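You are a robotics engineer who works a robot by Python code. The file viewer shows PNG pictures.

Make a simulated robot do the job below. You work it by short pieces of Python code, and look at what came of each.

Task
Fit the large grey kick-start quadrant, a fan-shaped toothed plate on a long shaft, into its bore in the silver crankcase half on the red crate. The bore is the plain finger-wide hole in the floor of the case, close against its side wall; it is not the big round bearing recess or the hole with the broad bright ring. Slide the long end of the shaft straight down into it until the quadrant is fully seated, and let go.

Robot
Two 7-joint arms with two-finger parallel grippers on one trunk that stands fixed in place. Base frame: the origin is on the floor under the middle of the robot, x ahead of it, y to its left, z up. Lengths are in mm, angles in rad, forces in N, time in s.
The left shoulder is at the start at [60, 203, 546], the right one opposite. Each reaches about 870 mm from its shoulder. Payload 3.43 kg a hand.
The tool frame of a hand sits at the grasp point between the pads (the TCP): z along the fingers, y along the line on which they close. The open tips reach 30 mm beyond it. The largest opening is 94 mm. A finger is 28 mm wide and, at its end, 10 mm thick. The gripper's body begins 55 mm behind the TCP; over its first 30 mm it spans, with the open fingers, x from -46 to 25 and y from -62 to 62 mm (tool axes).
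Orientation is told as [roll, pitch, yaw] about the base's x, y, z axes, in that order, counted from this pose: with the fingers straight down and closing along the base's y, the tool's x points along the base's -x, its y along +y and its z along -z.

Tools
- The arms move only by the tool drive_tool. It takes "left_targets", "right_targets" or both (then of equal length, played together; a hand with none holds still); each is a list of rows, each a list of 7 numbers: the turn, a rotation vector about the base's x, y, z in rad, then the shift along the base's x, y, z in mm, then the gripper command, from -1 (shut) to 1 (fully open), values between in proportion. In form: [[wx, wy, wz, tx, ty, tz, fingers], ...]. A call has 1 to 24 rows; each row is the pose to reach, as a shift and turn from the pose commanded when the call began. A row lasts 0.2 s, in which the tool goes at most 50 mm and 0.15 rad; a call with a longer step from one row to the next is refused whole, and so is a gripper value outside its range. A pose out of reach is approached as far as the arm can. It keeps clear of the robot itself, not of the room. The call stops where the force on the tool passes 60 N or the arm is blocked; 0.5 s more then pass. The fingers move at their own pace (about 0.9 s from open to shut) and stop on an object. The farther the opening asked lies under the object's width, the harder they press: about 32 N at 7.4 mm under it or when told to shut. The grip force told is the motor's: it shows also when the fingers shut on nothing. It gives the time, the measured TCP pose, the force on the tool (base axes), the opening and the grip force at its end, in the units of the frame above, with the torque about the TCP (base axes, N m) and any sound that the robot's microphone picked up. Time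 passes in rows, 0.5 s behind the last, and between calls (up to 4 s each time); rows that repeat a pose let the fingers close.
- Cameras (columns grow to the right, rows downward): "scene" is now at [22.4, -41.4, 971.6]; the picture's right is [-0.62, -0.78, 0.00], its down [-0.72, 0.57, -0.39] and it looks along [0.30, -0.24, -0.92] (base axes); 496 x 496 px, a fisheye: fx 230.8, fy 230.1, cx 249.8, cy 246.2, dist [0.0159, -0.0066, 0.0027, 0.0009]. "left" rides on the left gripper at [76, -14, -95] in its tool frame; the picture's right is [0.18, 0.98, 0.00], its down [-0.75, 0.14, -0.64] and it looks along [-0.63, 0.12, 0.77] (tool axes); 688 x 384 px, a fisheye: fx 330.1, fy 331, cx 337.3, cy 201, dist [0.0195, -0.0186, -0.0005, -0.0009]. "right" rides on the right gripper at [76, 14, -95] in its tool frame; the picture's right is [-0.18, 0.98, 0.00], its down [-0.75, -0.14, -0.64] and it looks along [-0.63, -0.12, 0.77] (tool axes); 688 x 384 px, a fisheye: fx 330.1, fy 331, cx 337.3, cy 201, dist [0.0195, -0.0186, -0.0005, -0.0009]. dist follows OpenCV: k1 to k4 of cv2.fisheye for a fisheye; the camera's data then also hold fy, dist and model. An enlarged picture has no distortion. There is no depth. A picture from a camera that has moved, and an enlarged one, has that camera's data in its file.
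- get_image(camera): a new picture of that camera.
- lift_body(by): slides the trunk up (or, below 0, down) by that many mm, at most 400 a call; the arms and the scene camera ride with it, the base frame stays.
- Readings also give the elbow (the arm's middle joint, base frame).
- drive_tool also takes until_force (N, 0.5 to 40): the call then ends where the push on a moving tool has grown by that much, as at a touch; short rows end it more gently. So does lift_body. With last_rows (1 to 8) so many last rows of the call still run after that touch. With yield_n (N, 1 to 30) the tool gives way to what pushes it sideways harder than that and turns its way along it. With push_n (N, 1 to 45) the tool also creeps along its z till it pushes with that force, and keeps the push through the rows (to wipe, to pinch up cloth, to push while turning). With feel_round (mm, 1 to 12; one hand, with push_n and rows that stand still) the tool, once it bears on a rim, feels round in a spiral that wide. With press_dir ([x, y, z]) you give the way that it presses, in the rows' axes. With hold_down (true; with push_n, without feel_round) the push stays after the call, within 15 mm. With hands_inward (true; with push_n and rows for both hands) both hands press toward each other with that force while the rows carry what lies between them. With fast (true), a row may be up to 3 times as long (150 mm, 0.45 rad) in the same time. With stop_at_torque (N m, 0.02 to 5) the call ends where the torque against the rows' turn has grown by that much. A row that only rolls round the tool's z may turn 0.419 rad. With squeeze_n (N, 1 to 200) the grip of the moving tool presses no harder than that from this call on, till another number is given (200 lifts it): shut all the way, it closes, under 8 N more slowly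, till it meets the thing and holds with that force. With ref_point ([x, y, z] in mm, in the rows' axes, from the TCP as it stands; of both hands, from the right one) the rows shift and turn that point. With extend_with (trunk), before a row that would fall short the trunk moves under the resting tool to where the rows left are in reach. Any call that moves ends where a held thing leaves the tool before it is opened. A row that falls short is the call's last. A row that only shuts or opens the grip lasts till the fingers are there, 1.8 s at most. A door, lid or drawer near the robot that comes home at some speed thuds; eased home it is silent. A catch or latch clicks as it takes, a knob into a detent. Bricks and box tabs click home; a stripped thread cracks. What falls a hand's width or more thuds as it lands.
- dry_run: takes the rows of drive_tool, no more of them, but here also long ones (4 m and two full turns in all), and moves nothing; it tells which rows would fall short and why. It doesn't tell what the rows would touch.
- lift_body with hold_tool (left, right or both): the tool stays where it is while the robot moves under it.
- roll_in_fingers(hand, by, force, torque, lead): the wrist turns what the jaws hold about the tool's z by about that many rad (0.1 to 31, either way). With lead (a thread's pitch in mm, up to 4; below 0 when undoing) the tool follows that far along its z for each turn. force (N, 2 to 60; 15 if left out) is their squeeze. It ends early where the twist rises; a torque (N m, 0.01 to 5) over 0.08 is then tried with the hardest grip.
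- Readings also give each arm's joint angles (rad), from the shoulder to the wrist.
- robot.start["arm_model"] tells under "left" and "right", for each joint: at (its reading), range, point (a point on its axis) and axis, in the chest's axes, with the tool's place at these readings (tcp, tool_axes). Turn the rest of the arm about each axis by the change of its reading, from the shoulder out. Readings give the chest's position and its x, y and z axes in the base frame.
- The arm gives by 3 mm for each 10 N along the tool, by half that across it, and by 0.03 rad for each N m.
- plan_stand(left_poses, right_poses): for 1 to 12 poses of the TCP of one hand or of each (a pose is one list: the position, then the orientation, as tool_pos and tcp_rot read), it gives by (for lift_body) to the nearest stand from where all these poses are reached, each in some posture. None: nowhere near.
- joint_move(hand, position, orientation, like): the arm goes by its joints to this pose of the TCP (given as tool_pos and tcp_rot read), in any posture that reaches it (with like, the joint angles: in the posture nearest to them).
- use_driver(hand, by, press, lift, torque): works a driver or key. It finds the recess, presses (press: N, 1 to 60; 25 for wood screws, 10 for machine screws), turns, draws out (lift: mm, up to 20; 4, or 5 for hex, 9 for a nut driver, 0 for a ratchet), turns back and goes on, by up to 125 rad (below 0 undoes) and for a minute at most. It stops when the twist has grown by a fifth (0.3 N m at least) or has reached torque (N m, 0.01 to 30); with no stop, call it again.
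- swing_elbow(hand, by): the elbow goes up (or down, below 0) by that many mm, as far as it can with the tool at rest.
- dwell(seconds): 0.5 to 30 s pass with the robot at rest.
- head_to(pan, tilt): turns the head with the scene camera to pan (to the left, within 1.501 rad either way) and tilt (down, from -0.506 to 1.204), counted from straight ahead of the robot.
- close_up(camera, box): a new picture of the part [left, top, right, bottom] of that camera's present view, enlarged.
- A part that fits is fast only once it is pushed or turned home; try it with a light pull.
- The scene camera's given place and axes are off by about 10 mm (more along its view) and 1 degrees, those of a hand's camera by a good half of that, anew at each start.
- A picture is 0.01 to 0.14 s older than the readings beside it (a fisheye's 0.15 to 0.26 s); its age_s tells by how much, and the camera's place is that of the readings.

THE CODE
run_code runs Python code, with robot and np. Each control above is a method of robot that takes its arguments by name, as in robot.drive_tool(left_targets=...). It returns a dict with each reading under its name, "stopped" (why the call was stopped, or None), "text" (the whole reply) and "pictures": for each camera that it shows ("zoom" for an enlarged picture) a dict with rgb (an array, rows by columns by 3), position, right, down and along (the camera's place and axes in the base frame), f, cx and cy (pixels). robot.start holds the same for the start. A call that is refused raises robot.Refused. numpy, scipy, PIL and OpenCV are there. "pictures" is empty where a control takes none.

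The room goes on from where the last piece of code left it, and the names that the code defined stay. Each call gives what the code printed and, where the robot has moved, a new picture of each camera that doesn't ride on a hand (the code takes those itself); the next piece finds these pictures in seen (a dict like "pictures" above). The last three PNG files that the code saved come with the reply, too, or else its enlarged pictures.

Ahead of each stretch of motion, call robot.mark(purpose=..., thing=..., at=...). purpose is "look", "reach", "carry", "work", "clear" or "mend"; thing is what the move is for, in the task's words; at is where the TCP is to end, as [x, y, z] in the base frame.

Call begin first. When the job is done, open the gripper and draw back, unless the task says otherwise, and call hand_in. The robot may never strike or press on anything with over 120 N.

Request:
begin()

```text
The code runs in /workdir/runs/start0.
t: 0.0
left_tool_pos: [527.2, -57.3, 410.6]
left_tcp_rot: [0.0, -0.001, 0.0]
left_contact_force: [-0.1, 0.4, -0.5]
left_torque: [0.0, -0.01, -0.02]
left_width: 93.9
left_grip_force: 0.0
left_joint angles: [-0.635, 0.916, -0.175, 1.471, -0.204, 0.944, 0.651]
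left_elbow: [301.7, 106.1, 772.9]
right_tool_pos: [351.9, -400.3, 457.8]
right_tcp_rot: [0.002, 0.001, 0.0]
right_contact_force: [0.0, -0.3, 0.4]
right_torque: [-0.01, 0.01, 0.0]
right_width: 93.9
right_grip_force: 0.1
right_joint angles: [0.37, 0.037, -0.094, 2.182, -0.433, 0.808, -0.182]
right_elbow: [106.0, -341.1, 859.5]
trunk travel left (down, up): [-101.0, 149.0]
chest position: [1.1, -0.3, 544.8]
chest axes: [[1.0, 0.0002, -0.0022], [-0.0002, 1.0, 0.0014], [0.0022, -0.0014, 1.0]]
head pan, tilt: [-0.674, 1.168]
at 0 s; pictures: scene
```

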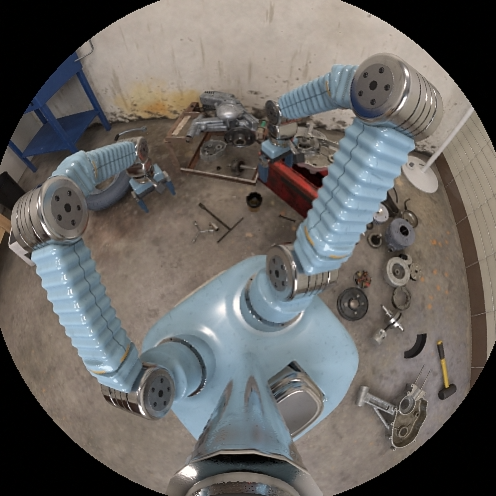

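```python
from PIL import Image
import json
def save(p,name,scale=1):
    im=Image.fromarray(p['rgb'])
    if scale!=1: im=im.resize((int(im.width*scale),int(im.height*scale)),Image.LANCZOS)
    im.save(name)
print(robot.start.keys())
print(robot.start['arm_model'])
r=robot.get_image(camera='right'); pr=r['pictures']['right']; save(pr,'r.png',2)
print({k:v for k,v in pr.items() if k!='rgb'})
l=robot.get_image(camera='left'); pl=l['pictures']['left']; save(pl,'l.png',2)
s=robot.get_image(camera='scene'); ps=s['pictures']['scene']; save(ps,'s.png',2.5)
print({k:v for k,v in ps.items() if k!='rgb'})
```

```text
dict_keys(['stopped', 'text', 't', 'left_tool_pos', 'left_tcp_rot', 'left_contact_force', 'left_torque', 'left_width', 'left_grip_force', 'left_joint angles', 'left_elbow', 'right_tool_pos', 'right_tcp_rot', 'right_contact_force', 'right_torque', 'right_width', 'right_grip_force', 'right_joint angles', 'right_elbow', 'trunk travel left (down, up)', 'chest position', 'chest axes', 'head pan, tilt', 'pictures', 'arm_model'])
{'left': {'at': [-0.63547, 0.91717, -0.17436, 1.47219, -0.2042, 0.94405, 0.65188], 'range': [[-2.25147, 2.25147], [-1.46608, 2.05949], [-2.56563, 2.56563], [0.03491, 2.56563], [-2.86234, 2.86234], [-2.00713, 2.00713], [-3.00197, 3.00197]], 'point': [[59.1, 147.9, -151.1], [58.8, 203.6, 0.9], [124.4, 179.6, 76.5], [298.9, 106.4, 229.0], [385.5, 49.7, 198.9], [524.7, -56.4, 73.4], [525.0, -56.5, 3.4]], 'axis': [[-0.0021, 0.3442, 0.9389], [0.5942, 0.7556, -0.2757], [-0.6373, 0.2331, -0.7346], [0.5, 0.8504, -0.164], [-0.6464, 0.4924, 0.5829], [0.6065, 0.7951, 0.0008], [-0.004, 0.0021, 1.0]], 'slides': [False, False, False, False, False, False, False], 'tcp': [525.5, -56.8, -131.6], 'tool_axes': [[-1.0, -0.0003, -0.004], [-0.0002, 1.0, -0.0021], [0.004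, -0.0021, -1.0]]}, 'right': {'at': [0.37001, 0.03718, -0.09425, 2.18114, -0.43214, 0.80844, -0.18134], 'range': [[-2.25147, 2.25147], [-1.46608, 2.05949], [-2.56563, 2.56563], [0.03491, 2.56563], [-2.86234, 2.86234], [-2.00713, 2.00713], [-3.00197, 3.00197]], 'point': [[59.1, -146.7, -150.6], [58.8, -202.0, 1.5], [62.1, -238.5, 97.7], [102.6, -338.4, 315.5], [194.6, -370.8, 269.9], [348.4, -399.2, 121.7], [348.7, -399.3, 51.7]], 'axis': [[0.0021, 0.3416, -0.9399], [0.3609, 0.8763, 0.3193], [0.0326, -0.354, 0.9347], [0.4469, 0.8416, 0.3031], [0.7139, -0.1314, -0.6878], [0.1801, 0.9836, -0.001], [0.0037, -0.0016, -1.0]], 'slides': [False, False, False, False, False, False, False], 'tcp': [349.2, -399.5, -83.3], 'tool_axes': [[-1.0, -0.0002, -0.0037], [-0.0002, 1.0, -0.0016], [0.0037, -0.0016, -1.0]]}}
{'position': array([ 275.3, -386.5,  554.1]), 'right': array([1.861e-01, 9.826e-01, 8.000e-04]), 'down': array([ 0.7549, -0.1435,  0.64  ]), 'along': array([ 0.6289, -0.1186, -0.7684]), 'f': 330.1, 'cx': 337.3, 'cy': 201.0, 'fy': 331.0, 'dist': array([ 0.0195, -0.0186, -0.0005, -0.0009]), 'model': 'fisheye', 'age_s': 0.173}
{'position': array([ 22.4, -41.4, 971.6]), 'right': array([-6.236e-01, -7.817e-01,  3.000e-04]), 'down': array([-0.7199,  0.5741, -0.3901]), 'along': array([ 0.3048, -0.2435, -0.9208]), 'f': 230.8, 'cx': 249.8, 'cy': 246.2, 'fy': 230.1, 'dist': array([ 0.0159, -0.0066,  0.0027,  0.0009]), 'model': 'fisheye', 'age_s': 0.227}
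at 0 s; pictures: r.png, l.png, s.png
```

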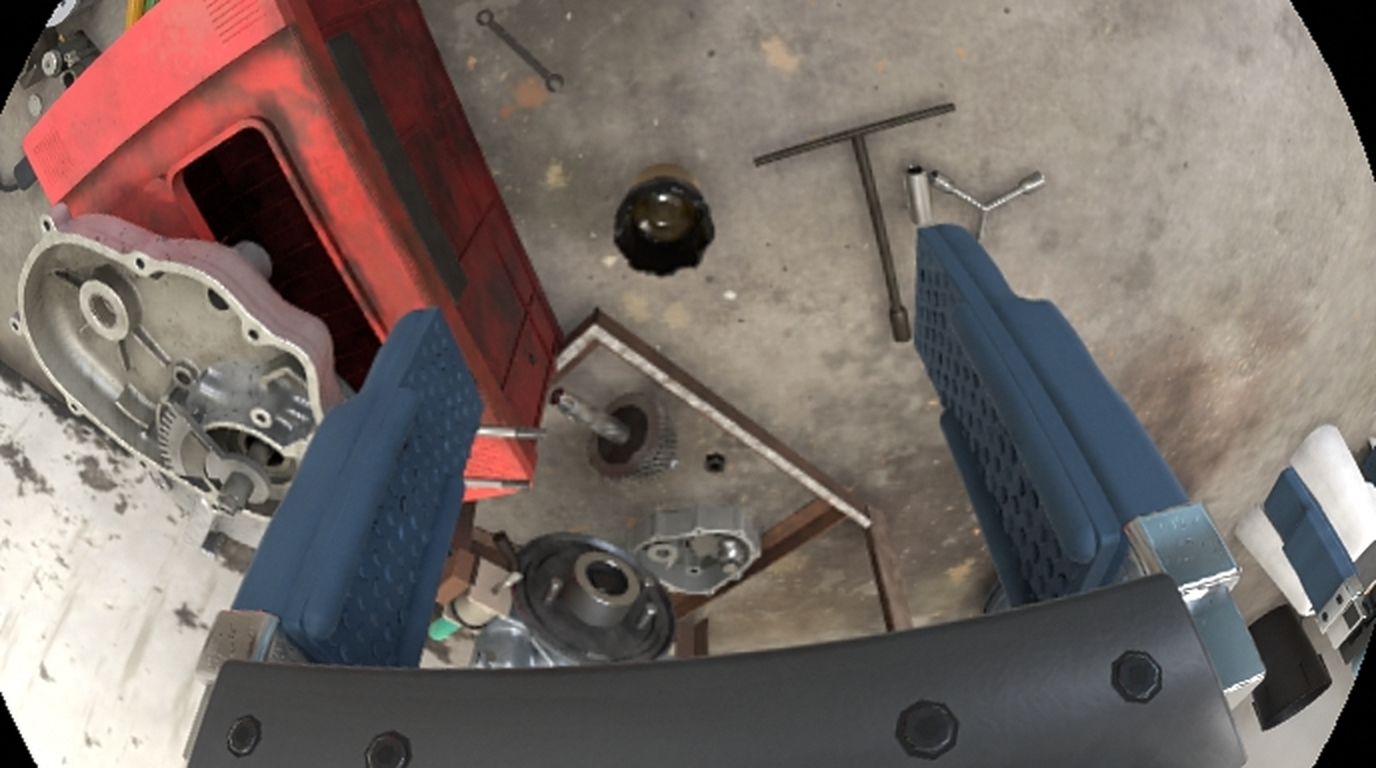

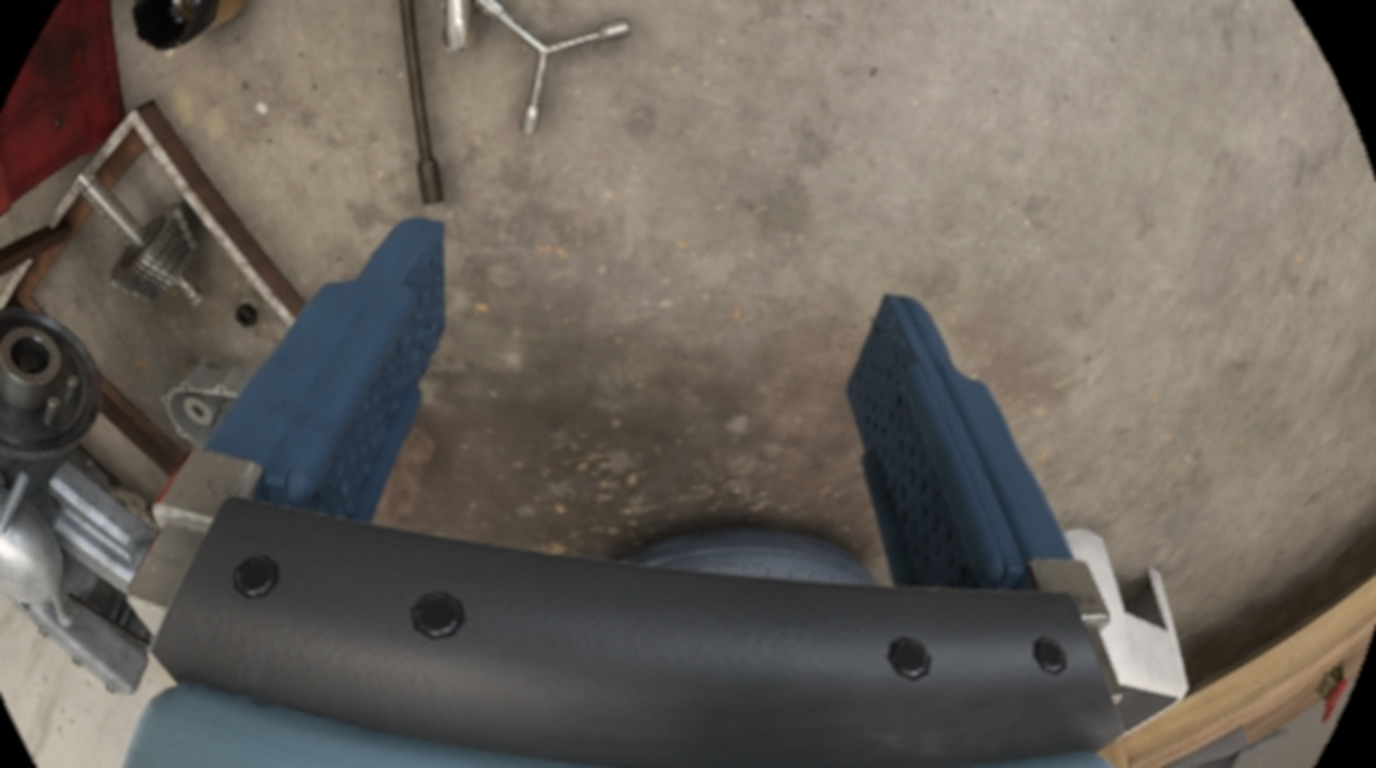

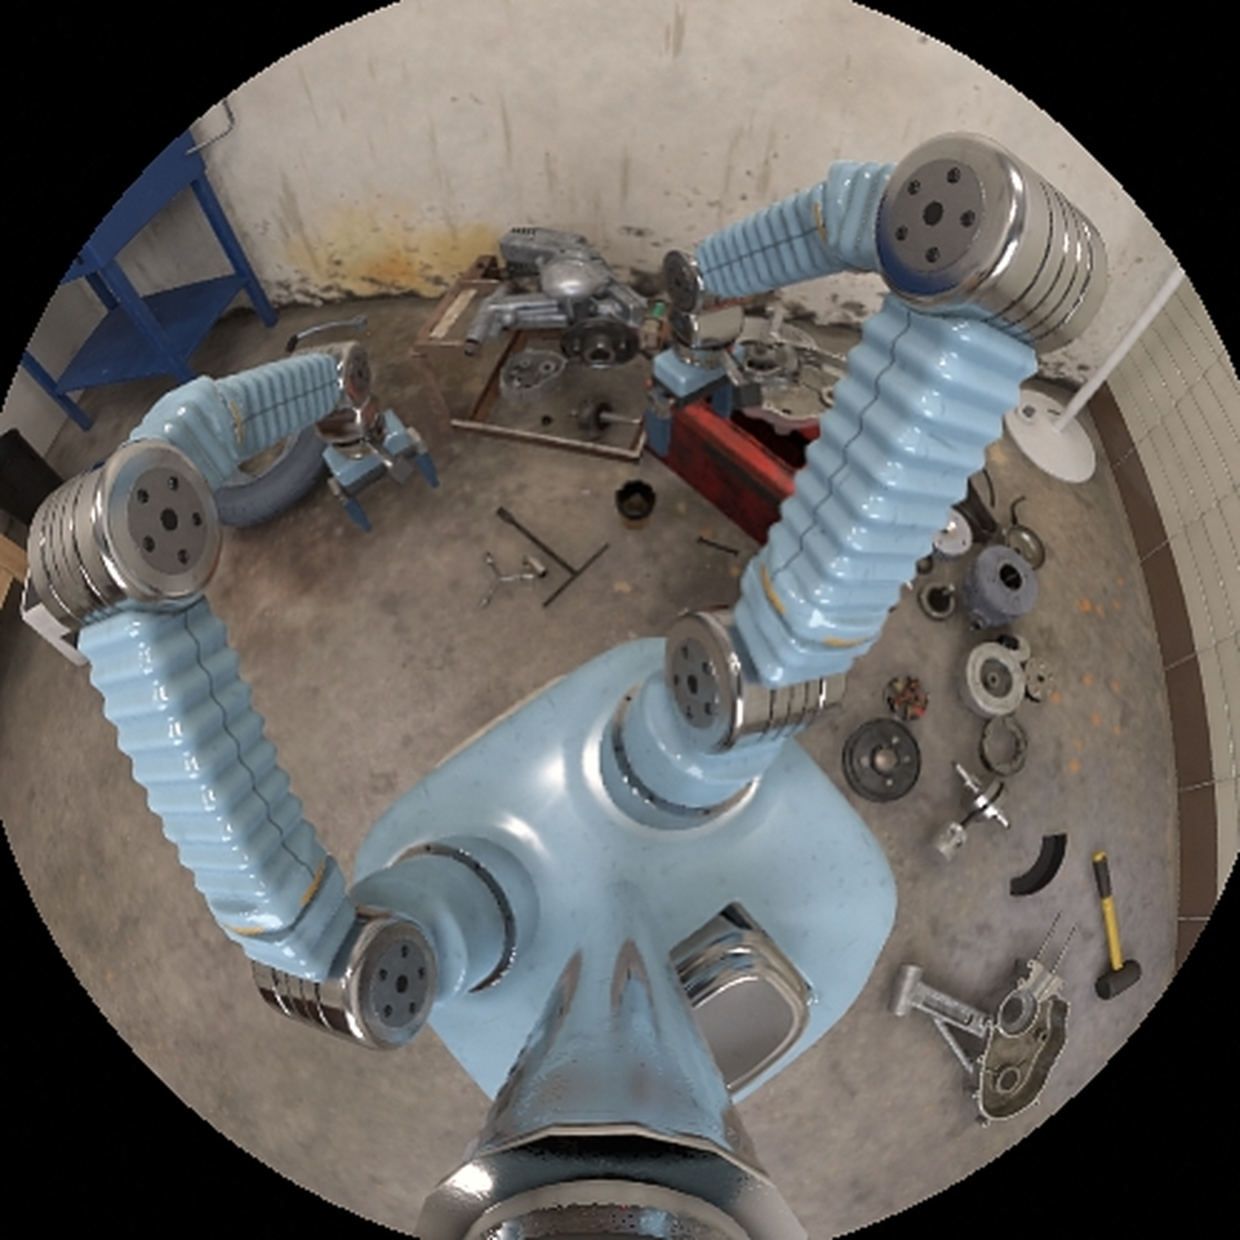

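```python
z1=robot.close_up(camera='scene',box=[275,110,355,190])['pictures']['zoom']; save(z1,'z1.png',2)
print({k:v for k,v in z1.items() if k!='rgb'}, z1['rgb'].shape)
z2=robot.close_up(camera='right',box=[0,90,190,280])['pictures']['zoom']; save(z2,'z2.png',1.6)
print({k:v for k,v in z2.items() if k!='rgb'}, z2['rgb'].shape)
z3=robot.close_up(camera='right',box=[60,170,170,280])['pictures']['zoom']; save(z3,'z3.png',1.6)
```

```text
{'position': array([ 22.4, -41.4, 971.6]), 'right': array([-6.236e-01, -7.817e-01,  3.000e-04]), 'down': array([-0.7199,  0.5741, -0.3901]), 'along': array([ 0.3048, -0.2435, -0.9208]), 'f': 1042.3, 'cx': -101.6, 'cy': 756.2, 'age_s': 0.227} (496, 496, 3)
{'position': array([ 275.3, -386.5,  554.1]), 'right': array([1.861e-01, 9.826e-01, 8.000e-04]), 'down': array([ 0.7549, -0.1435,  0.64  ]), 'along': array([ 0.6289, -0.1186, -0.7684]), 'f': 527.4, 'cx': 939.5, 'cy': 392.9, 'age_s': 0.173} (688, 688, 3)
at 0 s; pictures: z1.png, z2.png, z3.png
```

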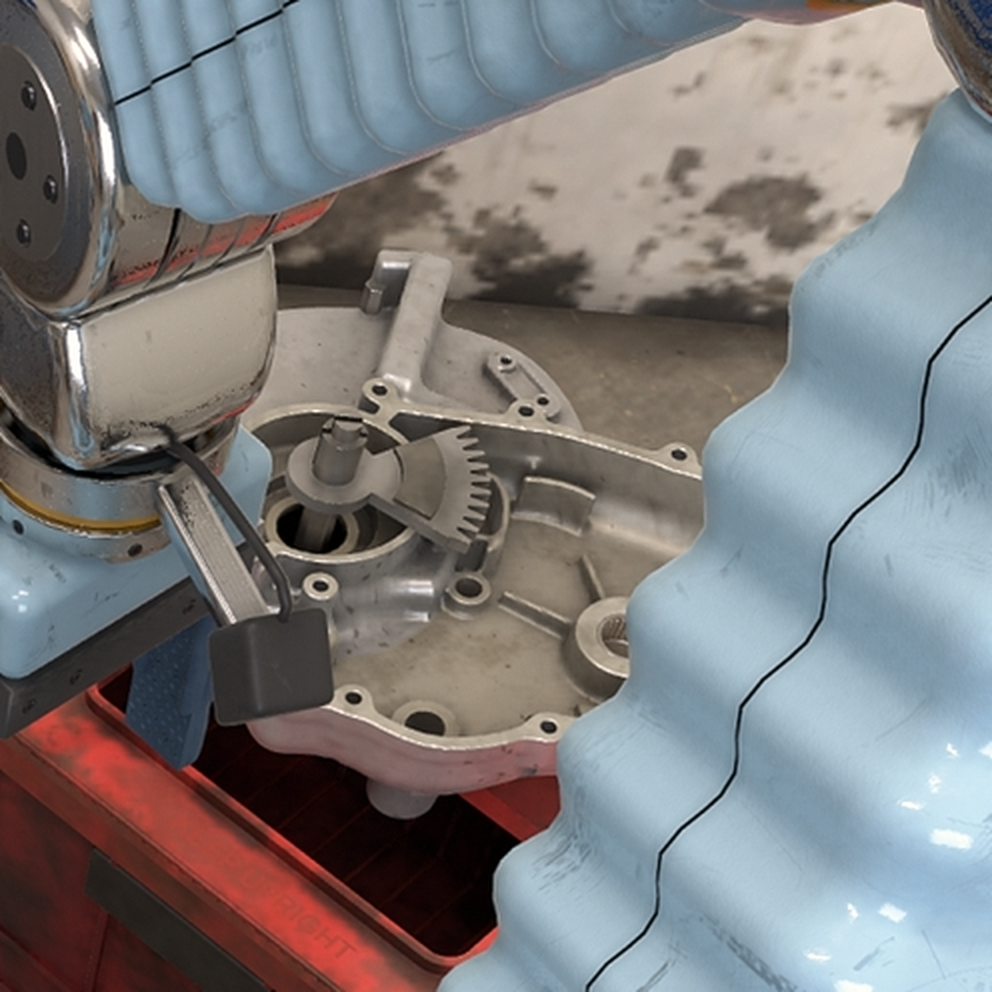

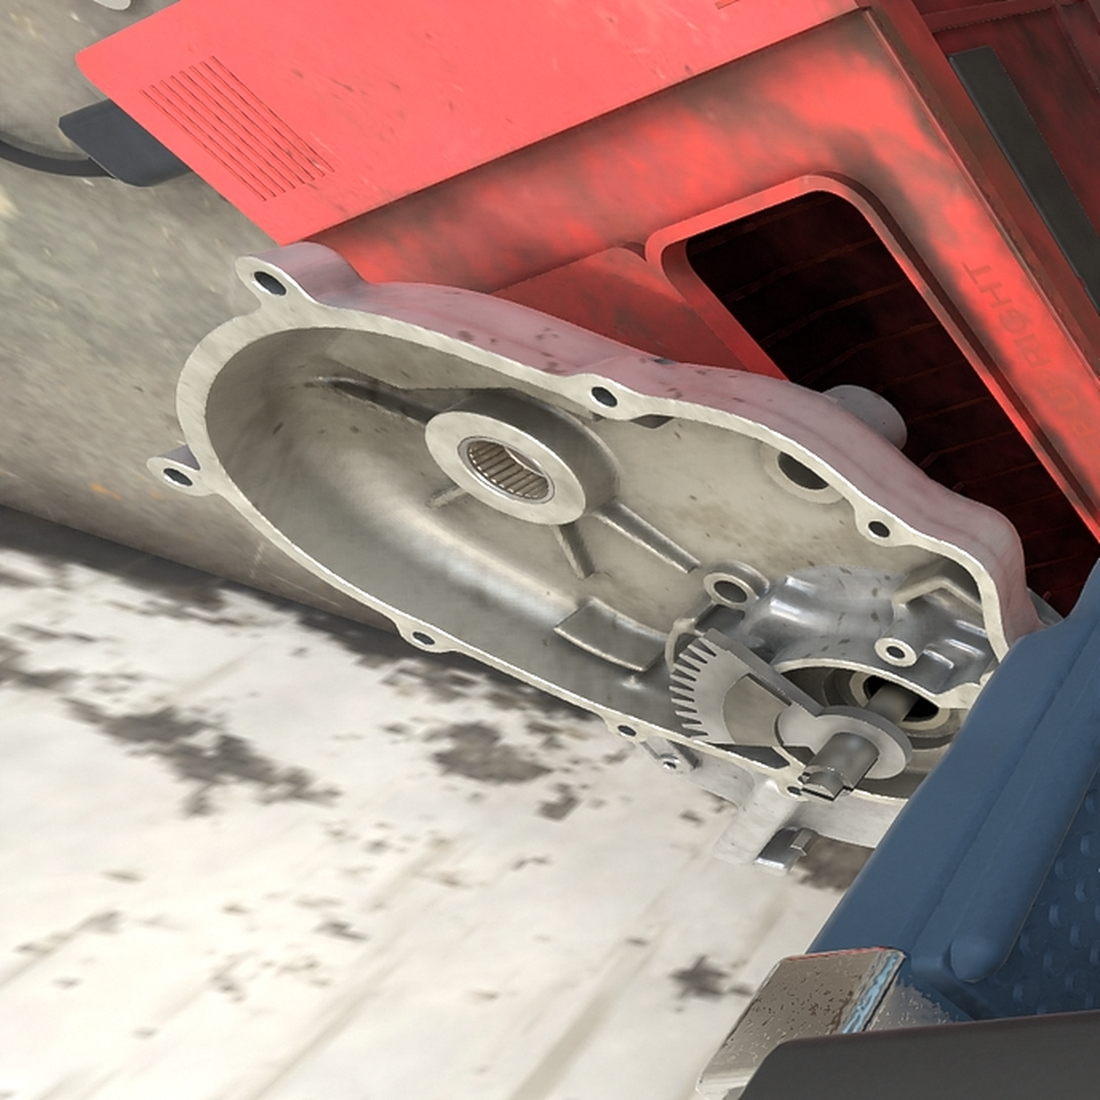

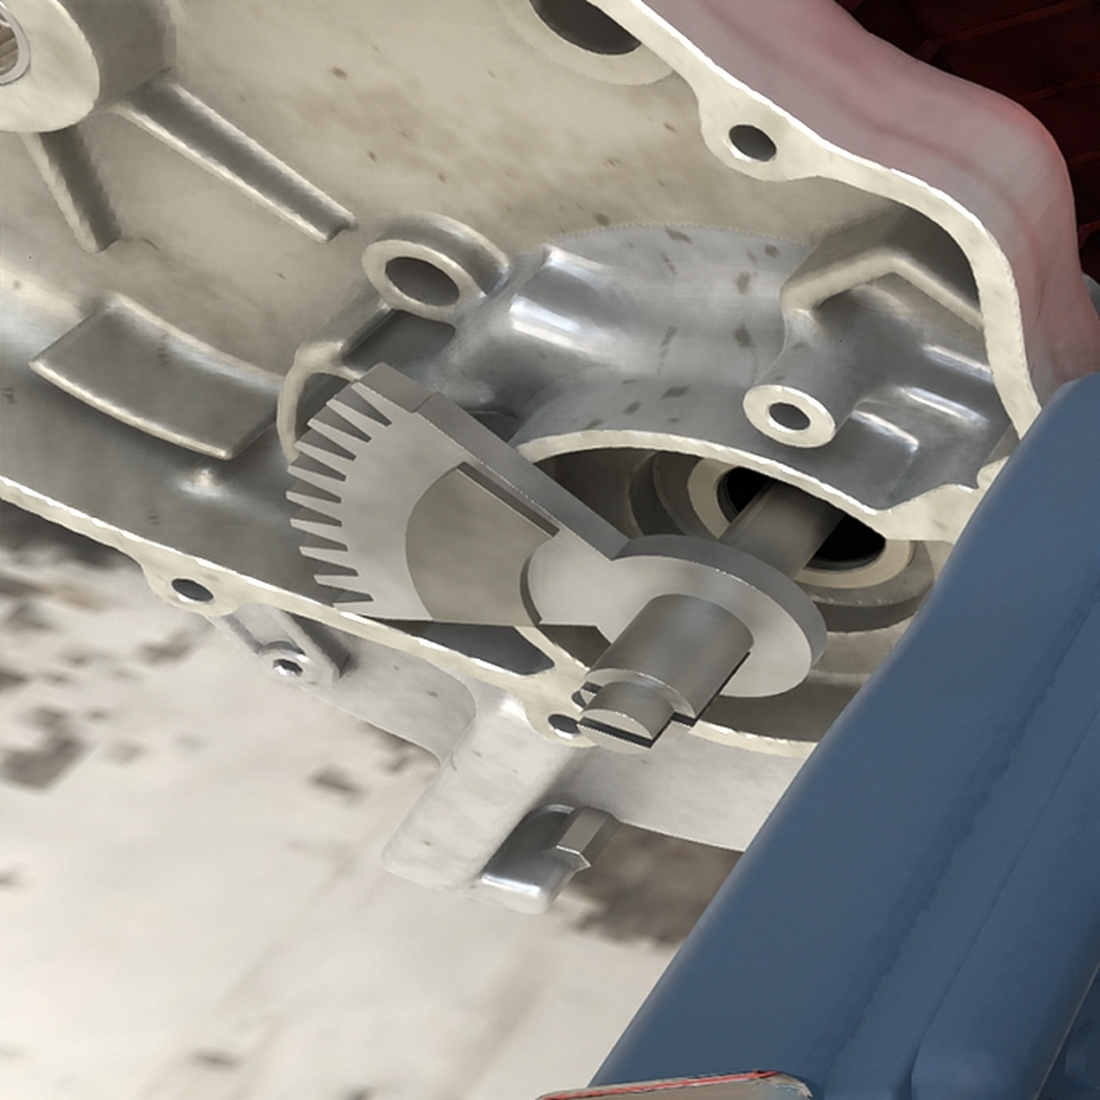

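```python
import cv2
from scipy.spatial.transform import Rotation as Rot
np.set_printoptions(precision=2,suppress=True)
def ray(p,u,v):
    if p.get('model')=='fisheye':
        K=np.array([[p['f'],0,p['cx']],[0,p['fy'],p['cy']],[0,0,1]])
        x,y=cv2.fisheye.undistortPoints(np.array([[[u,v]]],float),K,np.array(p['dist'],float))[0,0]
    else:
        x=(u-p['cx'])/p['f']; y=(v-p['cy'])/p.get('fy',p['f'])
    d=x*np.array(p['right'])+y*np.array(p['down'])+np.array(p['along'])
    return np.array(p['position'],float),d/np.linalg.norm(d)
def proj(p,X):
    X=np.atleast_2d(X)-np.array(p['position'])
    c=np.stack([X@np.array(p['right']),X@np.array(p['down']),X@np.array(p['along'])],1)
    if p.get('model')=='fisheye':
        K=np.array([[p['f'],0,p['cx']],[0,p['fy'],p['cy']],[0,0,1]])
        return cv2.fisheye.distortPoints((c[:,:2]/c[:,2:])[None],K,np.array(p['dist'],float))[0]
    return np.stack([c[:,0]/c[:,2]*p['f']+p['cx'],c[:,1]/c[:,2]*p.get('fy',p['f'])+p['cy']],1)
def tri(rs):
    A=np.zeros((3,3));b=np.zeros(3)
    for o,d in rs:
        M=np.eye(3)-np.outer(d,d);A+=M;b+=M@o
    X=np.linalg.solve(A,b)
    return X,[round(float(np.linalg.norm(np.cross(X-o,d))),2) for o,d in rs]
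def R(p,u,v,s): return ray(p,(u+.5)/s-.5,(v+.5)/s-.5)
def atz(r,z):
    o,d=r; return o+d*(z-o[2])/d[2]
pairs={'b1':((353,697),(880,528)),'b2':((548,727),(604,396)),'b3':((680,455),(424,637)),'b4':((526,411),(626,730)),'b5':((380,390),(795,791)),'boss':((320,585),(895,653)),'small':((470,589),(728,590)),'top':((343,424),(818,789)),'hub':((339,472),(853,747))}
for k,(a,b) in pairs.items():
    print(k,*tri([R(z1,*a,2),R(z2,*b,1.6)]))
z4=robot.close_up(camera='scene',box=[293,132,328,167])['pictures']['zoom']; save(z4,'z4.png',2)
z5=robot.close_up(camera='right',box=[60,110,160,210])['pictures']['zoom']; save(z5,'z5.png',1.6)
```

```text
b1 [ 406.03 -657.83  274.39] [2.16, 2.16]
b2 [ 336.17 -701.27  286.57] [2.87, 2.87]
b3 [ 410.01 -862.07  288.57] [3.34, 3.34]
b4 [ 469.44 -820.56  293.56] [3.06, 3.06]
b5 [ 515.2  -769.35  299.96] [3.05, 3.05]
boss [ 440.52 -657.02  309.77] [2.53, 2.53]
small [ 426.68 -755.11  262.14] [2.93, 2.93]
top [ 481.07 -701.85  338.07] [1.38, 1.38]
hub [ 480.08 -703.41  314.82] [3.56, 3.56]
at 0 s; pictures: z4.png, z5.png
```

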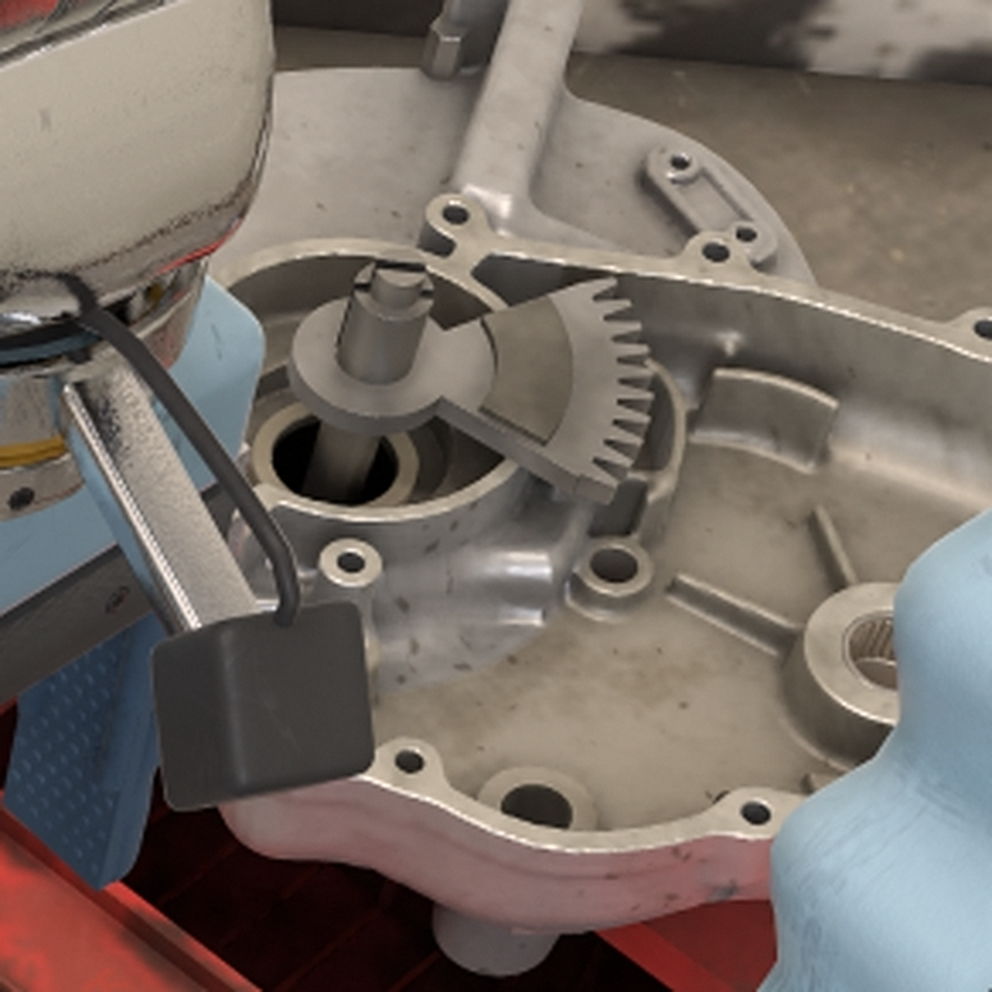

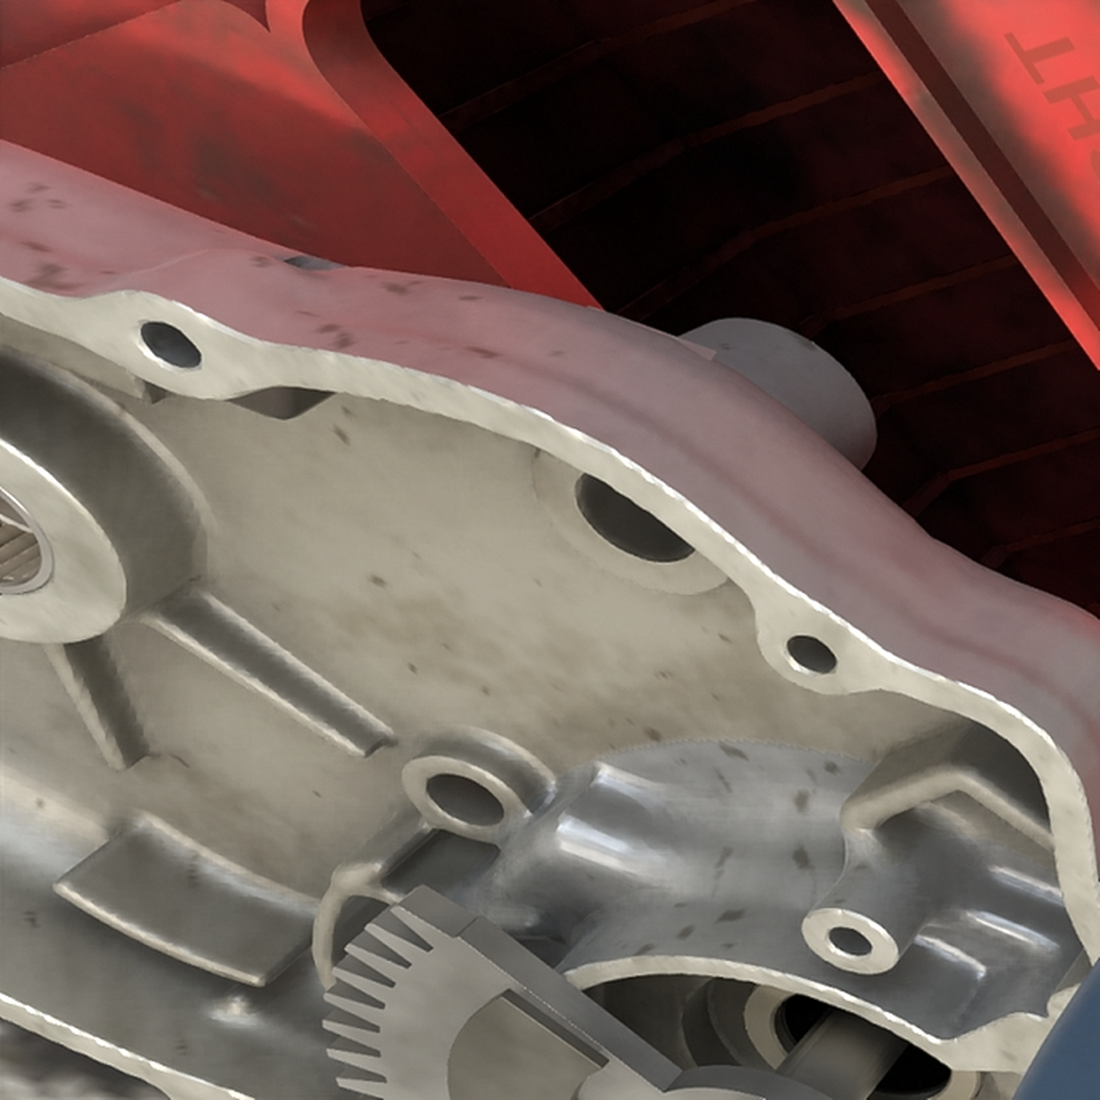

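```python
R0=np.diag([-1.,1,-1])
def rotm(rpy): return Rot.from_euler('xyz',rpy).as_matrix()@R0
cmdP=np.array(robot.start['right_tool_pos'],float); cmdR=Rot.identity(); cmdG=1.0
def rows_to(P,Rr,G=None,n=None,vmax=40,wmax=0.13,ease=True):
    G=cmdG if G is None else G
    dp=np.array(P,float)-cmdP; dr=(Rr*cmdR.inv()).as_rotvec()
    if n is None:
        k=1.5 if ease else 1
        n=int(max(2,np.ceil(k*max(np.linalg.norm(dp)/vmax,np.linalg.norm(dr)/wmax))))
    t=np.arange(1,n+1)/n; s=3*t*t-2*t**3 if ease else t
    return [[*map(float,dr*a),*map(float,dp*a),float(cmdG+(G-cmdG)*a)] for a in s]
def show(r):
    for k in ['t','stopped','right_tool_pos','right_tcp_rot','right_contact_force','right_torque','right_width','right_grip_force','right_joint angles','right_elbow','chest position']:
        print(k,r.get(k))
def drive(rows,**kw):
    global cmdP,cmdR,cmdG,last
    r=robot.drive_tool(right_targets=rows,**kw); last=r
    if r['stopped'] is None and 'push_n' not in kw:
        cmdP=cmdP+np.array(rows[-1][3:6]); cmdR=Rot.from_rotvec(rows[-1][:3])*cmdR
    else:
        cmdP=np.array(r['right_tool_pos'],float); cmdR=Rot.from_euler('xyz',r['right_tcp_rot'])
    cmdG=rows[-1][6]
    show(r); return r
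Z=lambda a: Rot.from_euler('z',a,degrees=True)
W1=[425,-650,445]
rows=rows_to(W1,Z(-60))
print(len(rows)); print(robot.dry_run(right_targets=rows)['text'])
print(robot.dry_run(right_targets=rows_to([480,-702,340],Z(-108),n=6))['text'])
robot.mark(purpose='reach',thing='kick-start quadrant',at=W1)
r=drive(rows); print(r['text'])
pA=robot.get_image(camera='right')['pictures']['right']; save(pA,'a.png',2)
```

```text
13
every row is in reach
every row is in reach
t 3.7
stopped None
right_tool_pos [423.0, -650.3, 447.3]
right_tcp_rot [0.001, 0.002, -1.045]
right_contact_force [0.3, 0.2, -0.7]
right_torque [-0.03, 0.01, 0.01]
right_width 93.9
right_grip_force 0.2
right_joint angles [0.632, 0.557, -0.3, 1.203, -0.072, 1.133, 0.197]
right_elbow [224.1, -422.7, 757.9]
chest position [1.3, -0.6, 544.8]
t: 3.7
left_tool_pos: [527.2, -57.6, 410.3]
left_tcp_rot: [0.002, 0.001, 0.0]
left_contact_force: [-0.9, -0.6, -0.1]
left_torque: [0.01, 0.0, -0.05]
left_width: 93.9
left_grip_force: 0.2
left_joint angles: [-0.635, 0.918, -0.175, 1.471, -0.204, 0.944, 0.651]
left_elbow: [301.7, 106.1, 772.9]
right_tool_pos: [423.0, -650.3, 447.3]
right_tcp_rot: [0.001, 0.002, -1.045]
right_contact_force: [0.3, 0.2, -0.7]
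right_torque: [-0.03, 0.01, 0.01]
right_width: 93.9
right_grip_force: 0.2
right_joint angles: [0.632, 0.557, -0.3, 1.203, -0.072, 1.133, 0.197]
right_elbow: [224.1, -422.7, 757.9]
right joints allow a turn about the tool's z of: [3.316, -3.491]
trunk travel left (down, up): [-101.0, 149.0]
chest position: [1.3, -0.6, 544.8]
chest axes: [[1.0, 0.0, -0.0026], [0.0, 1.0, 0.0021], [0.0026, -0.0021, 1.0]]
head pan, tilt: [-0.674, 1.168]
at 4 s; pictures: scene, a.png
```

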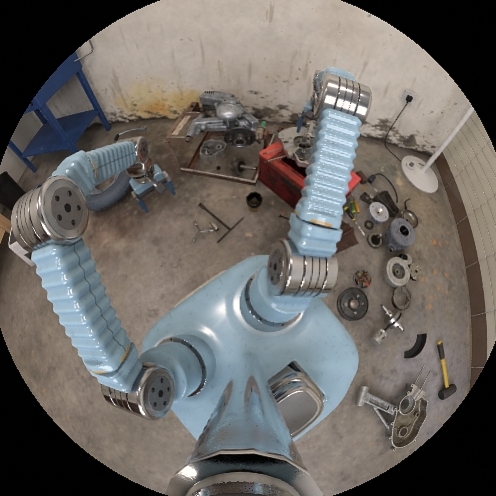

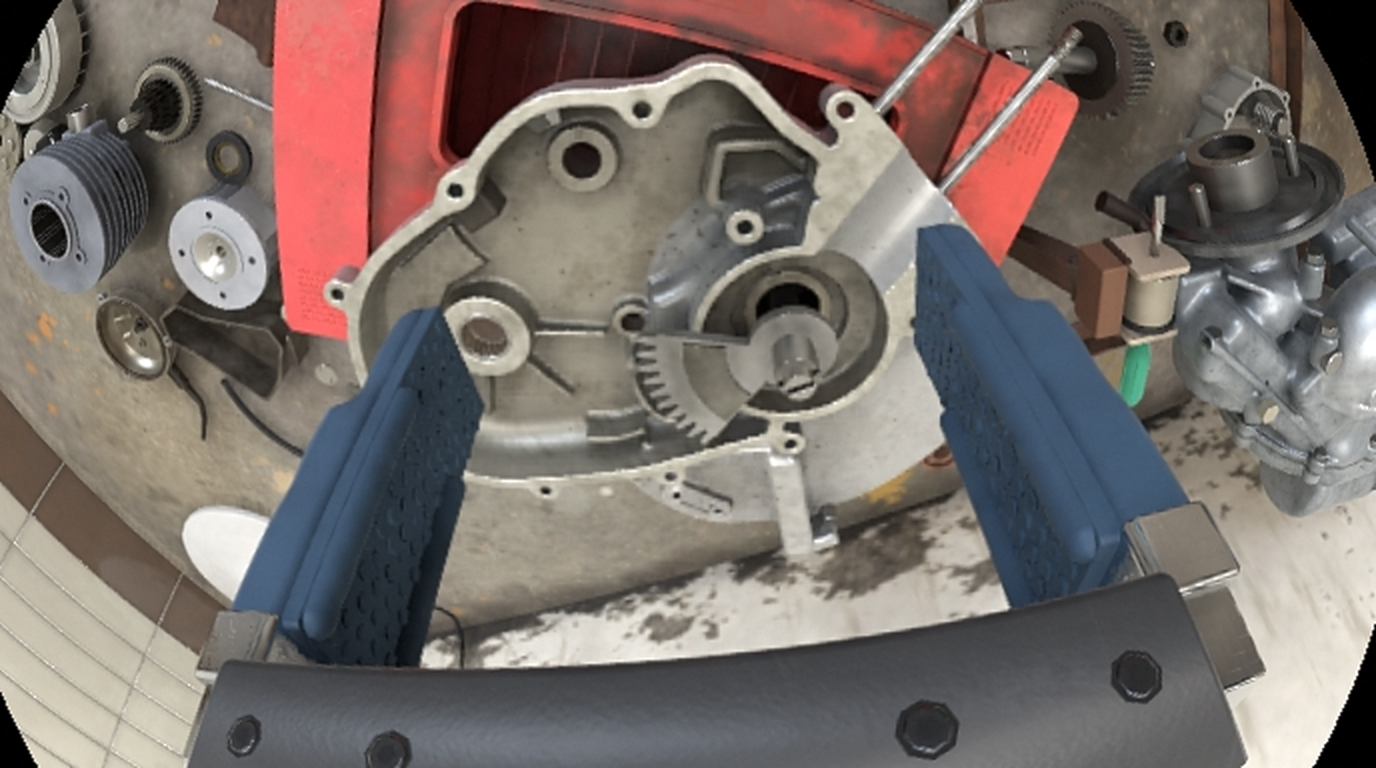

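```python
def cu(box,name=None,s=1.6,cam='right'):
    z=robot.close_up(camera=cam,box=[int(b) for b in box])['pictures']['zoom']
    if name: save(z,name,s)
    return z
a1=cu([205,20,455,270],'a1.png')
a2=cu([235,25,350,140],'a2.png')
a3=cu([310,110,435,235],'a3.png')
rA=last
print({k:v for k,v in a1.items() if k!='rgb'})
```

```text
{'position': array([ 397.2, -577.5,  543.6]), 'right': array([ 0.94,  0.34, -0.  ]), 'down': array([ 0.26, -0.72,  0.64]), 'along': array([ 0.22, -0.6 , -0.77]), 'f': 775.0, 'cx': 366.2, 'cy': 507.5, 'age_s': 0.178}
at 4 s; pictures: a1.png, a2.png, a3.png
```

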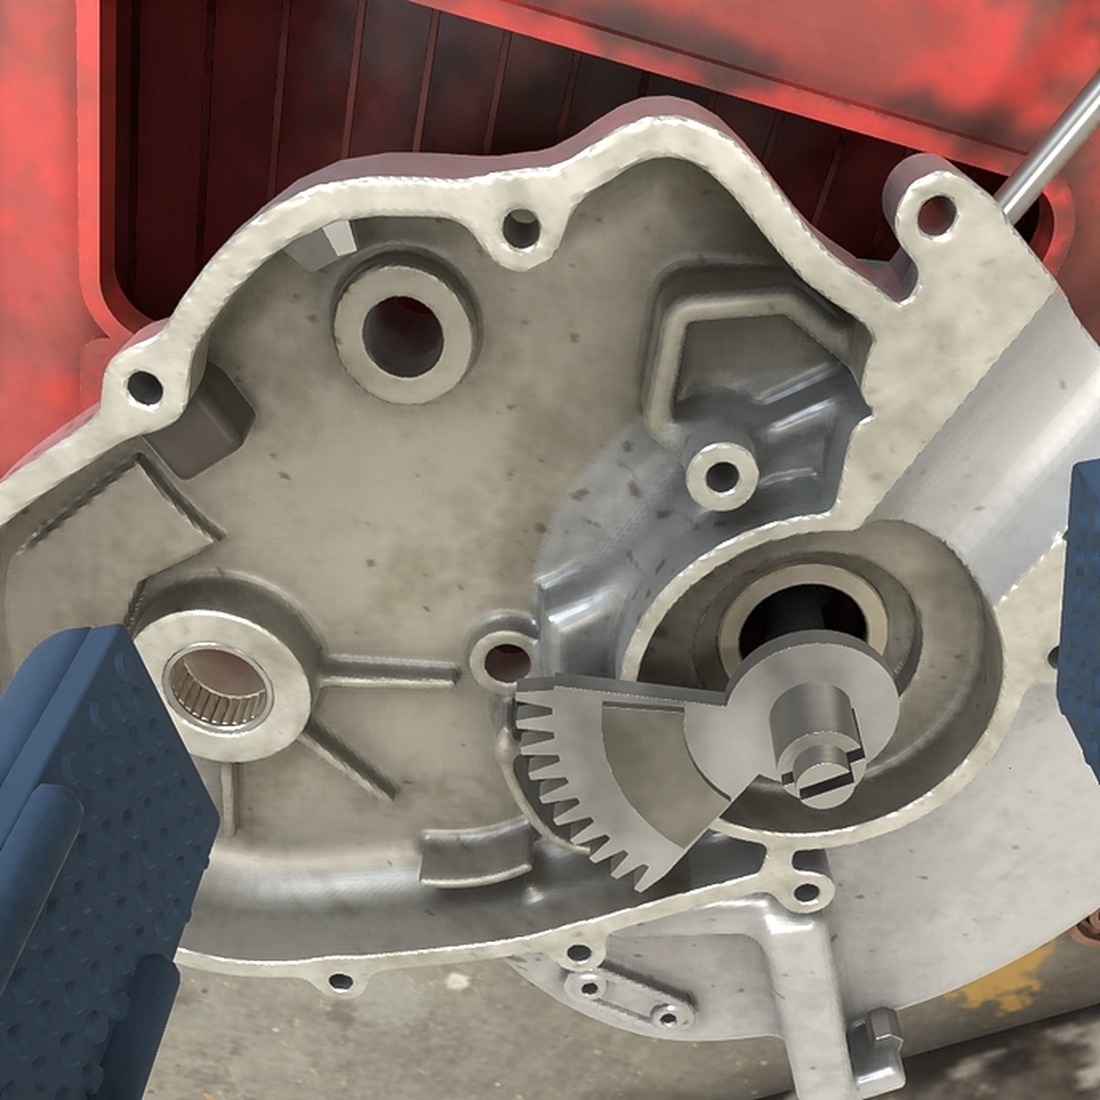

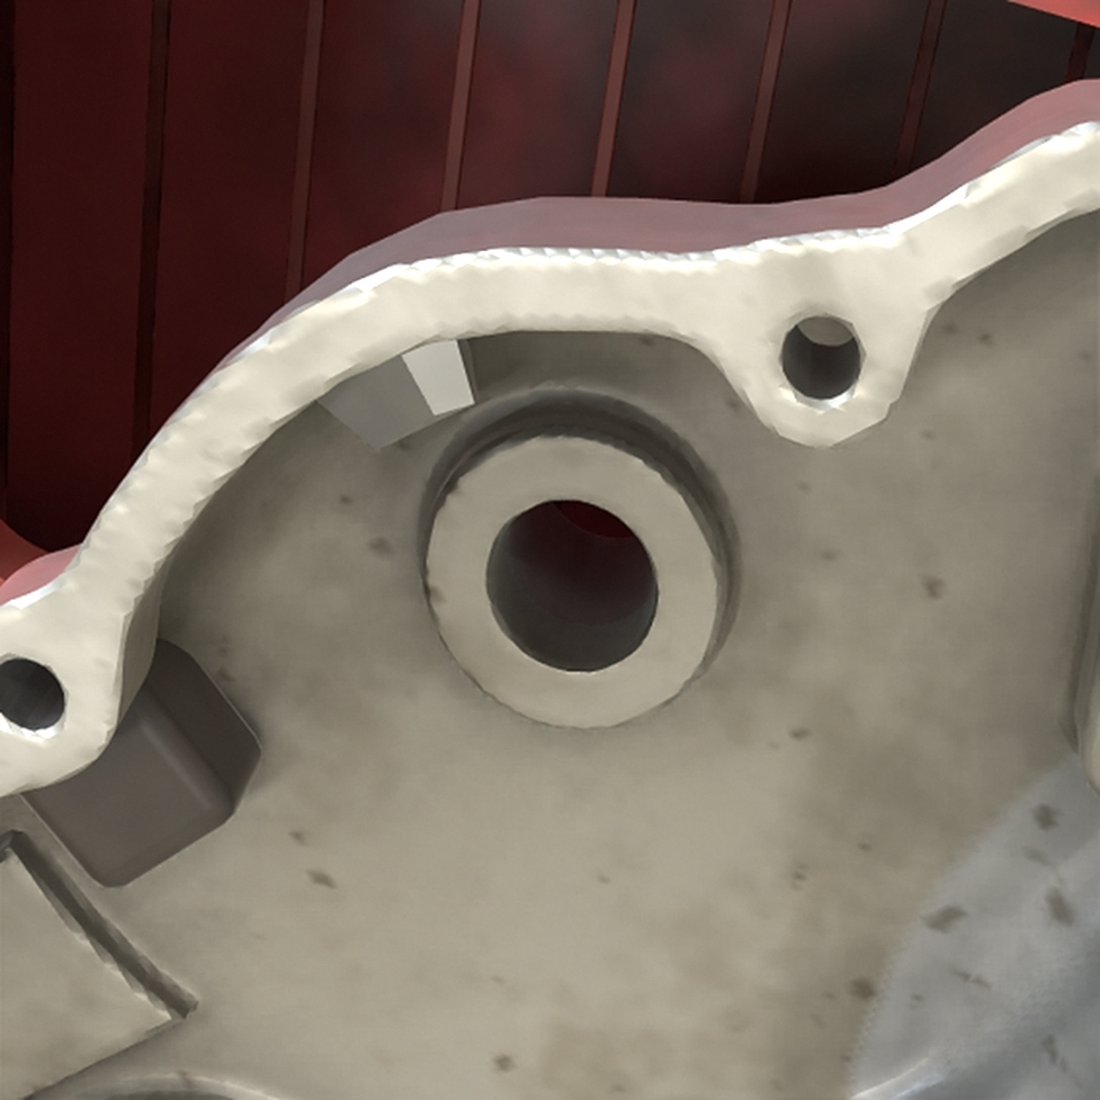

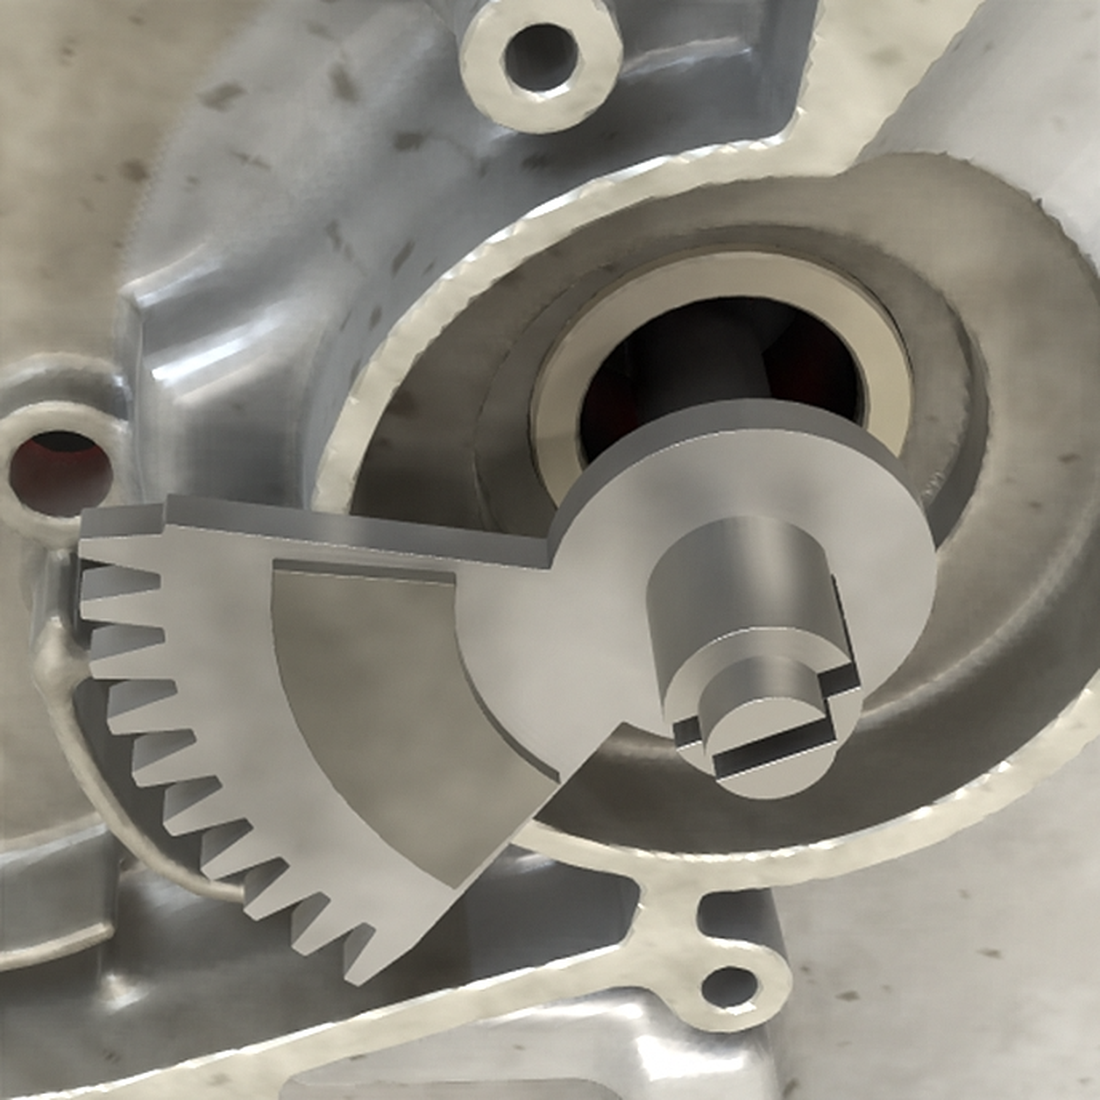

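```python
obs={
'b1':[(z2,880,528),(a1,521,228)],
'b2':[(z2,604,396),(a1,146,388)],
'b3':[(z2,424,637),(a1,340,981)],
'b4':[(z2,626,730),(a1,580,952)],
'b5':[(z3,565,724),(a3,729,987)],
'boss':[(z3,790,416),(a3,542,57)],
'small':[(z3,421,280),(a3,61,474)],
'brg':[(z2,508,469),(a1,218,686)],
'top':[(z3,618,730),(a3,770,749)],
'bore':[(z5,636,516),(a2,573,585)],
'notch1':[(z3,612,560),(a3,550,569)],
'tooth1':[(z3,357,381),(a3,80,537)],
'toothN':[(z3,333,609),(a3,360,986)],
'pk1':[(z3,462,461),(a3,274,559)],
'pk2':[(z3,433,621),(a3,457,889)],
'pk3':[(z3,560,521),(a3,455,573)],
'pk4':[(z3,537,626),(a3,559,782)],
}
P={}
for k,o in obs.items():
    P[k],e=tri([R(p,u,v,1.6) for p,u,v in o]); print(k,P[k],e)
def plan(p,z,x0,x1,y0,y1,s=5):
    # up = +x, left = +y
    xs=np.arange(x1,x0,-1/s); ys=np.arange(y1,y0,-1/s)
    X,Y=np.meshgrid(xs,ys,indexing='ij')
    uv=proj(p,np.stack([X.ravel(),Y.ravel(),np.full(X.size,z)],1)).reshape(*X.shape,2).astype(np.float32)
    im=cv2.remap(p['rgb'],uv[...,0],uv[...,1],cv2.INTER_CUBIC)
    for x in range(int(np.ceil(x0/20)*20),int(x1),20):
        r_=int((x1-x)*s); cv2.line(im,(0,r_),(12,r_),(0,255,0),1); cv2.putText(im,str(x),(14,r_+4),0,0.45,(0,255,0),1)
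    for y in range(int(np.ceil(y0/20)*20),int(y1),20):
        c=int((y1-y)*s); cv2.line(im,(c,0),(c,12),(0,255,0),1); cv2.putText(im,str(y),(c-20,26),0,0.45,(0,255,0),1)
    return im
```

```text
b1 [ 404.92 -646.31  286.52] [3.34, 3.34]
b2 [ 340.43 -703.5   285.48] [2.99, 2.99]
b3 [ 419.87 -877.57  279.74] [2.95, 2.95]
b4 [ 484.22 -837.27  282.41] [3.91, 3.91]
b5 [ 535.78 -788.52  285.59] [3.9, 3.9]
boss [ 462.23 -680.05  286.78] [3.57, 3.57]
small [ 437.01 -762.73  255.56] [3.6, 3.6]
brg [ 364.25 -791.45  263.23] [3.17, 3.17]
top [ 506.25 -728.57  319.81] [3.47, 3.47]
bore [ 388.11 -684.42  259.26] [3.37, 3.37]
notch1 [ 485.6  -732.29  292.8 ] [3.59, 3.59]
tooth1 [ 436.32 -747.48  290.69] [3.48, 3.48]
toothN [ 489.71 -801.07  290.14] [4.08, 4.08]
pk1 [ 456.94 -742.15  291.89] [3.61, 3.61]
pk2 [ 493.6  -778.57  293.85] [3.78, 3.78]
pk3 [ 476.77 -738.63  289.55] [3.97, 3.97]
pk4 [ 498.27 -758.44  294.48] [3.48, 3.48]
at 4 s; pictures: none, as the robot has not moved
```

```python
f1=cu([150,140,270,260],'f1.png')
f2=cu([430,100,550,220],'f2.png')
Image.fromarray(plan(a1,255,300,540,-880,-620,4)).save('plan.png')
```

```text
at 4 s; pictures: f1.png, f2.png, plan.png
```

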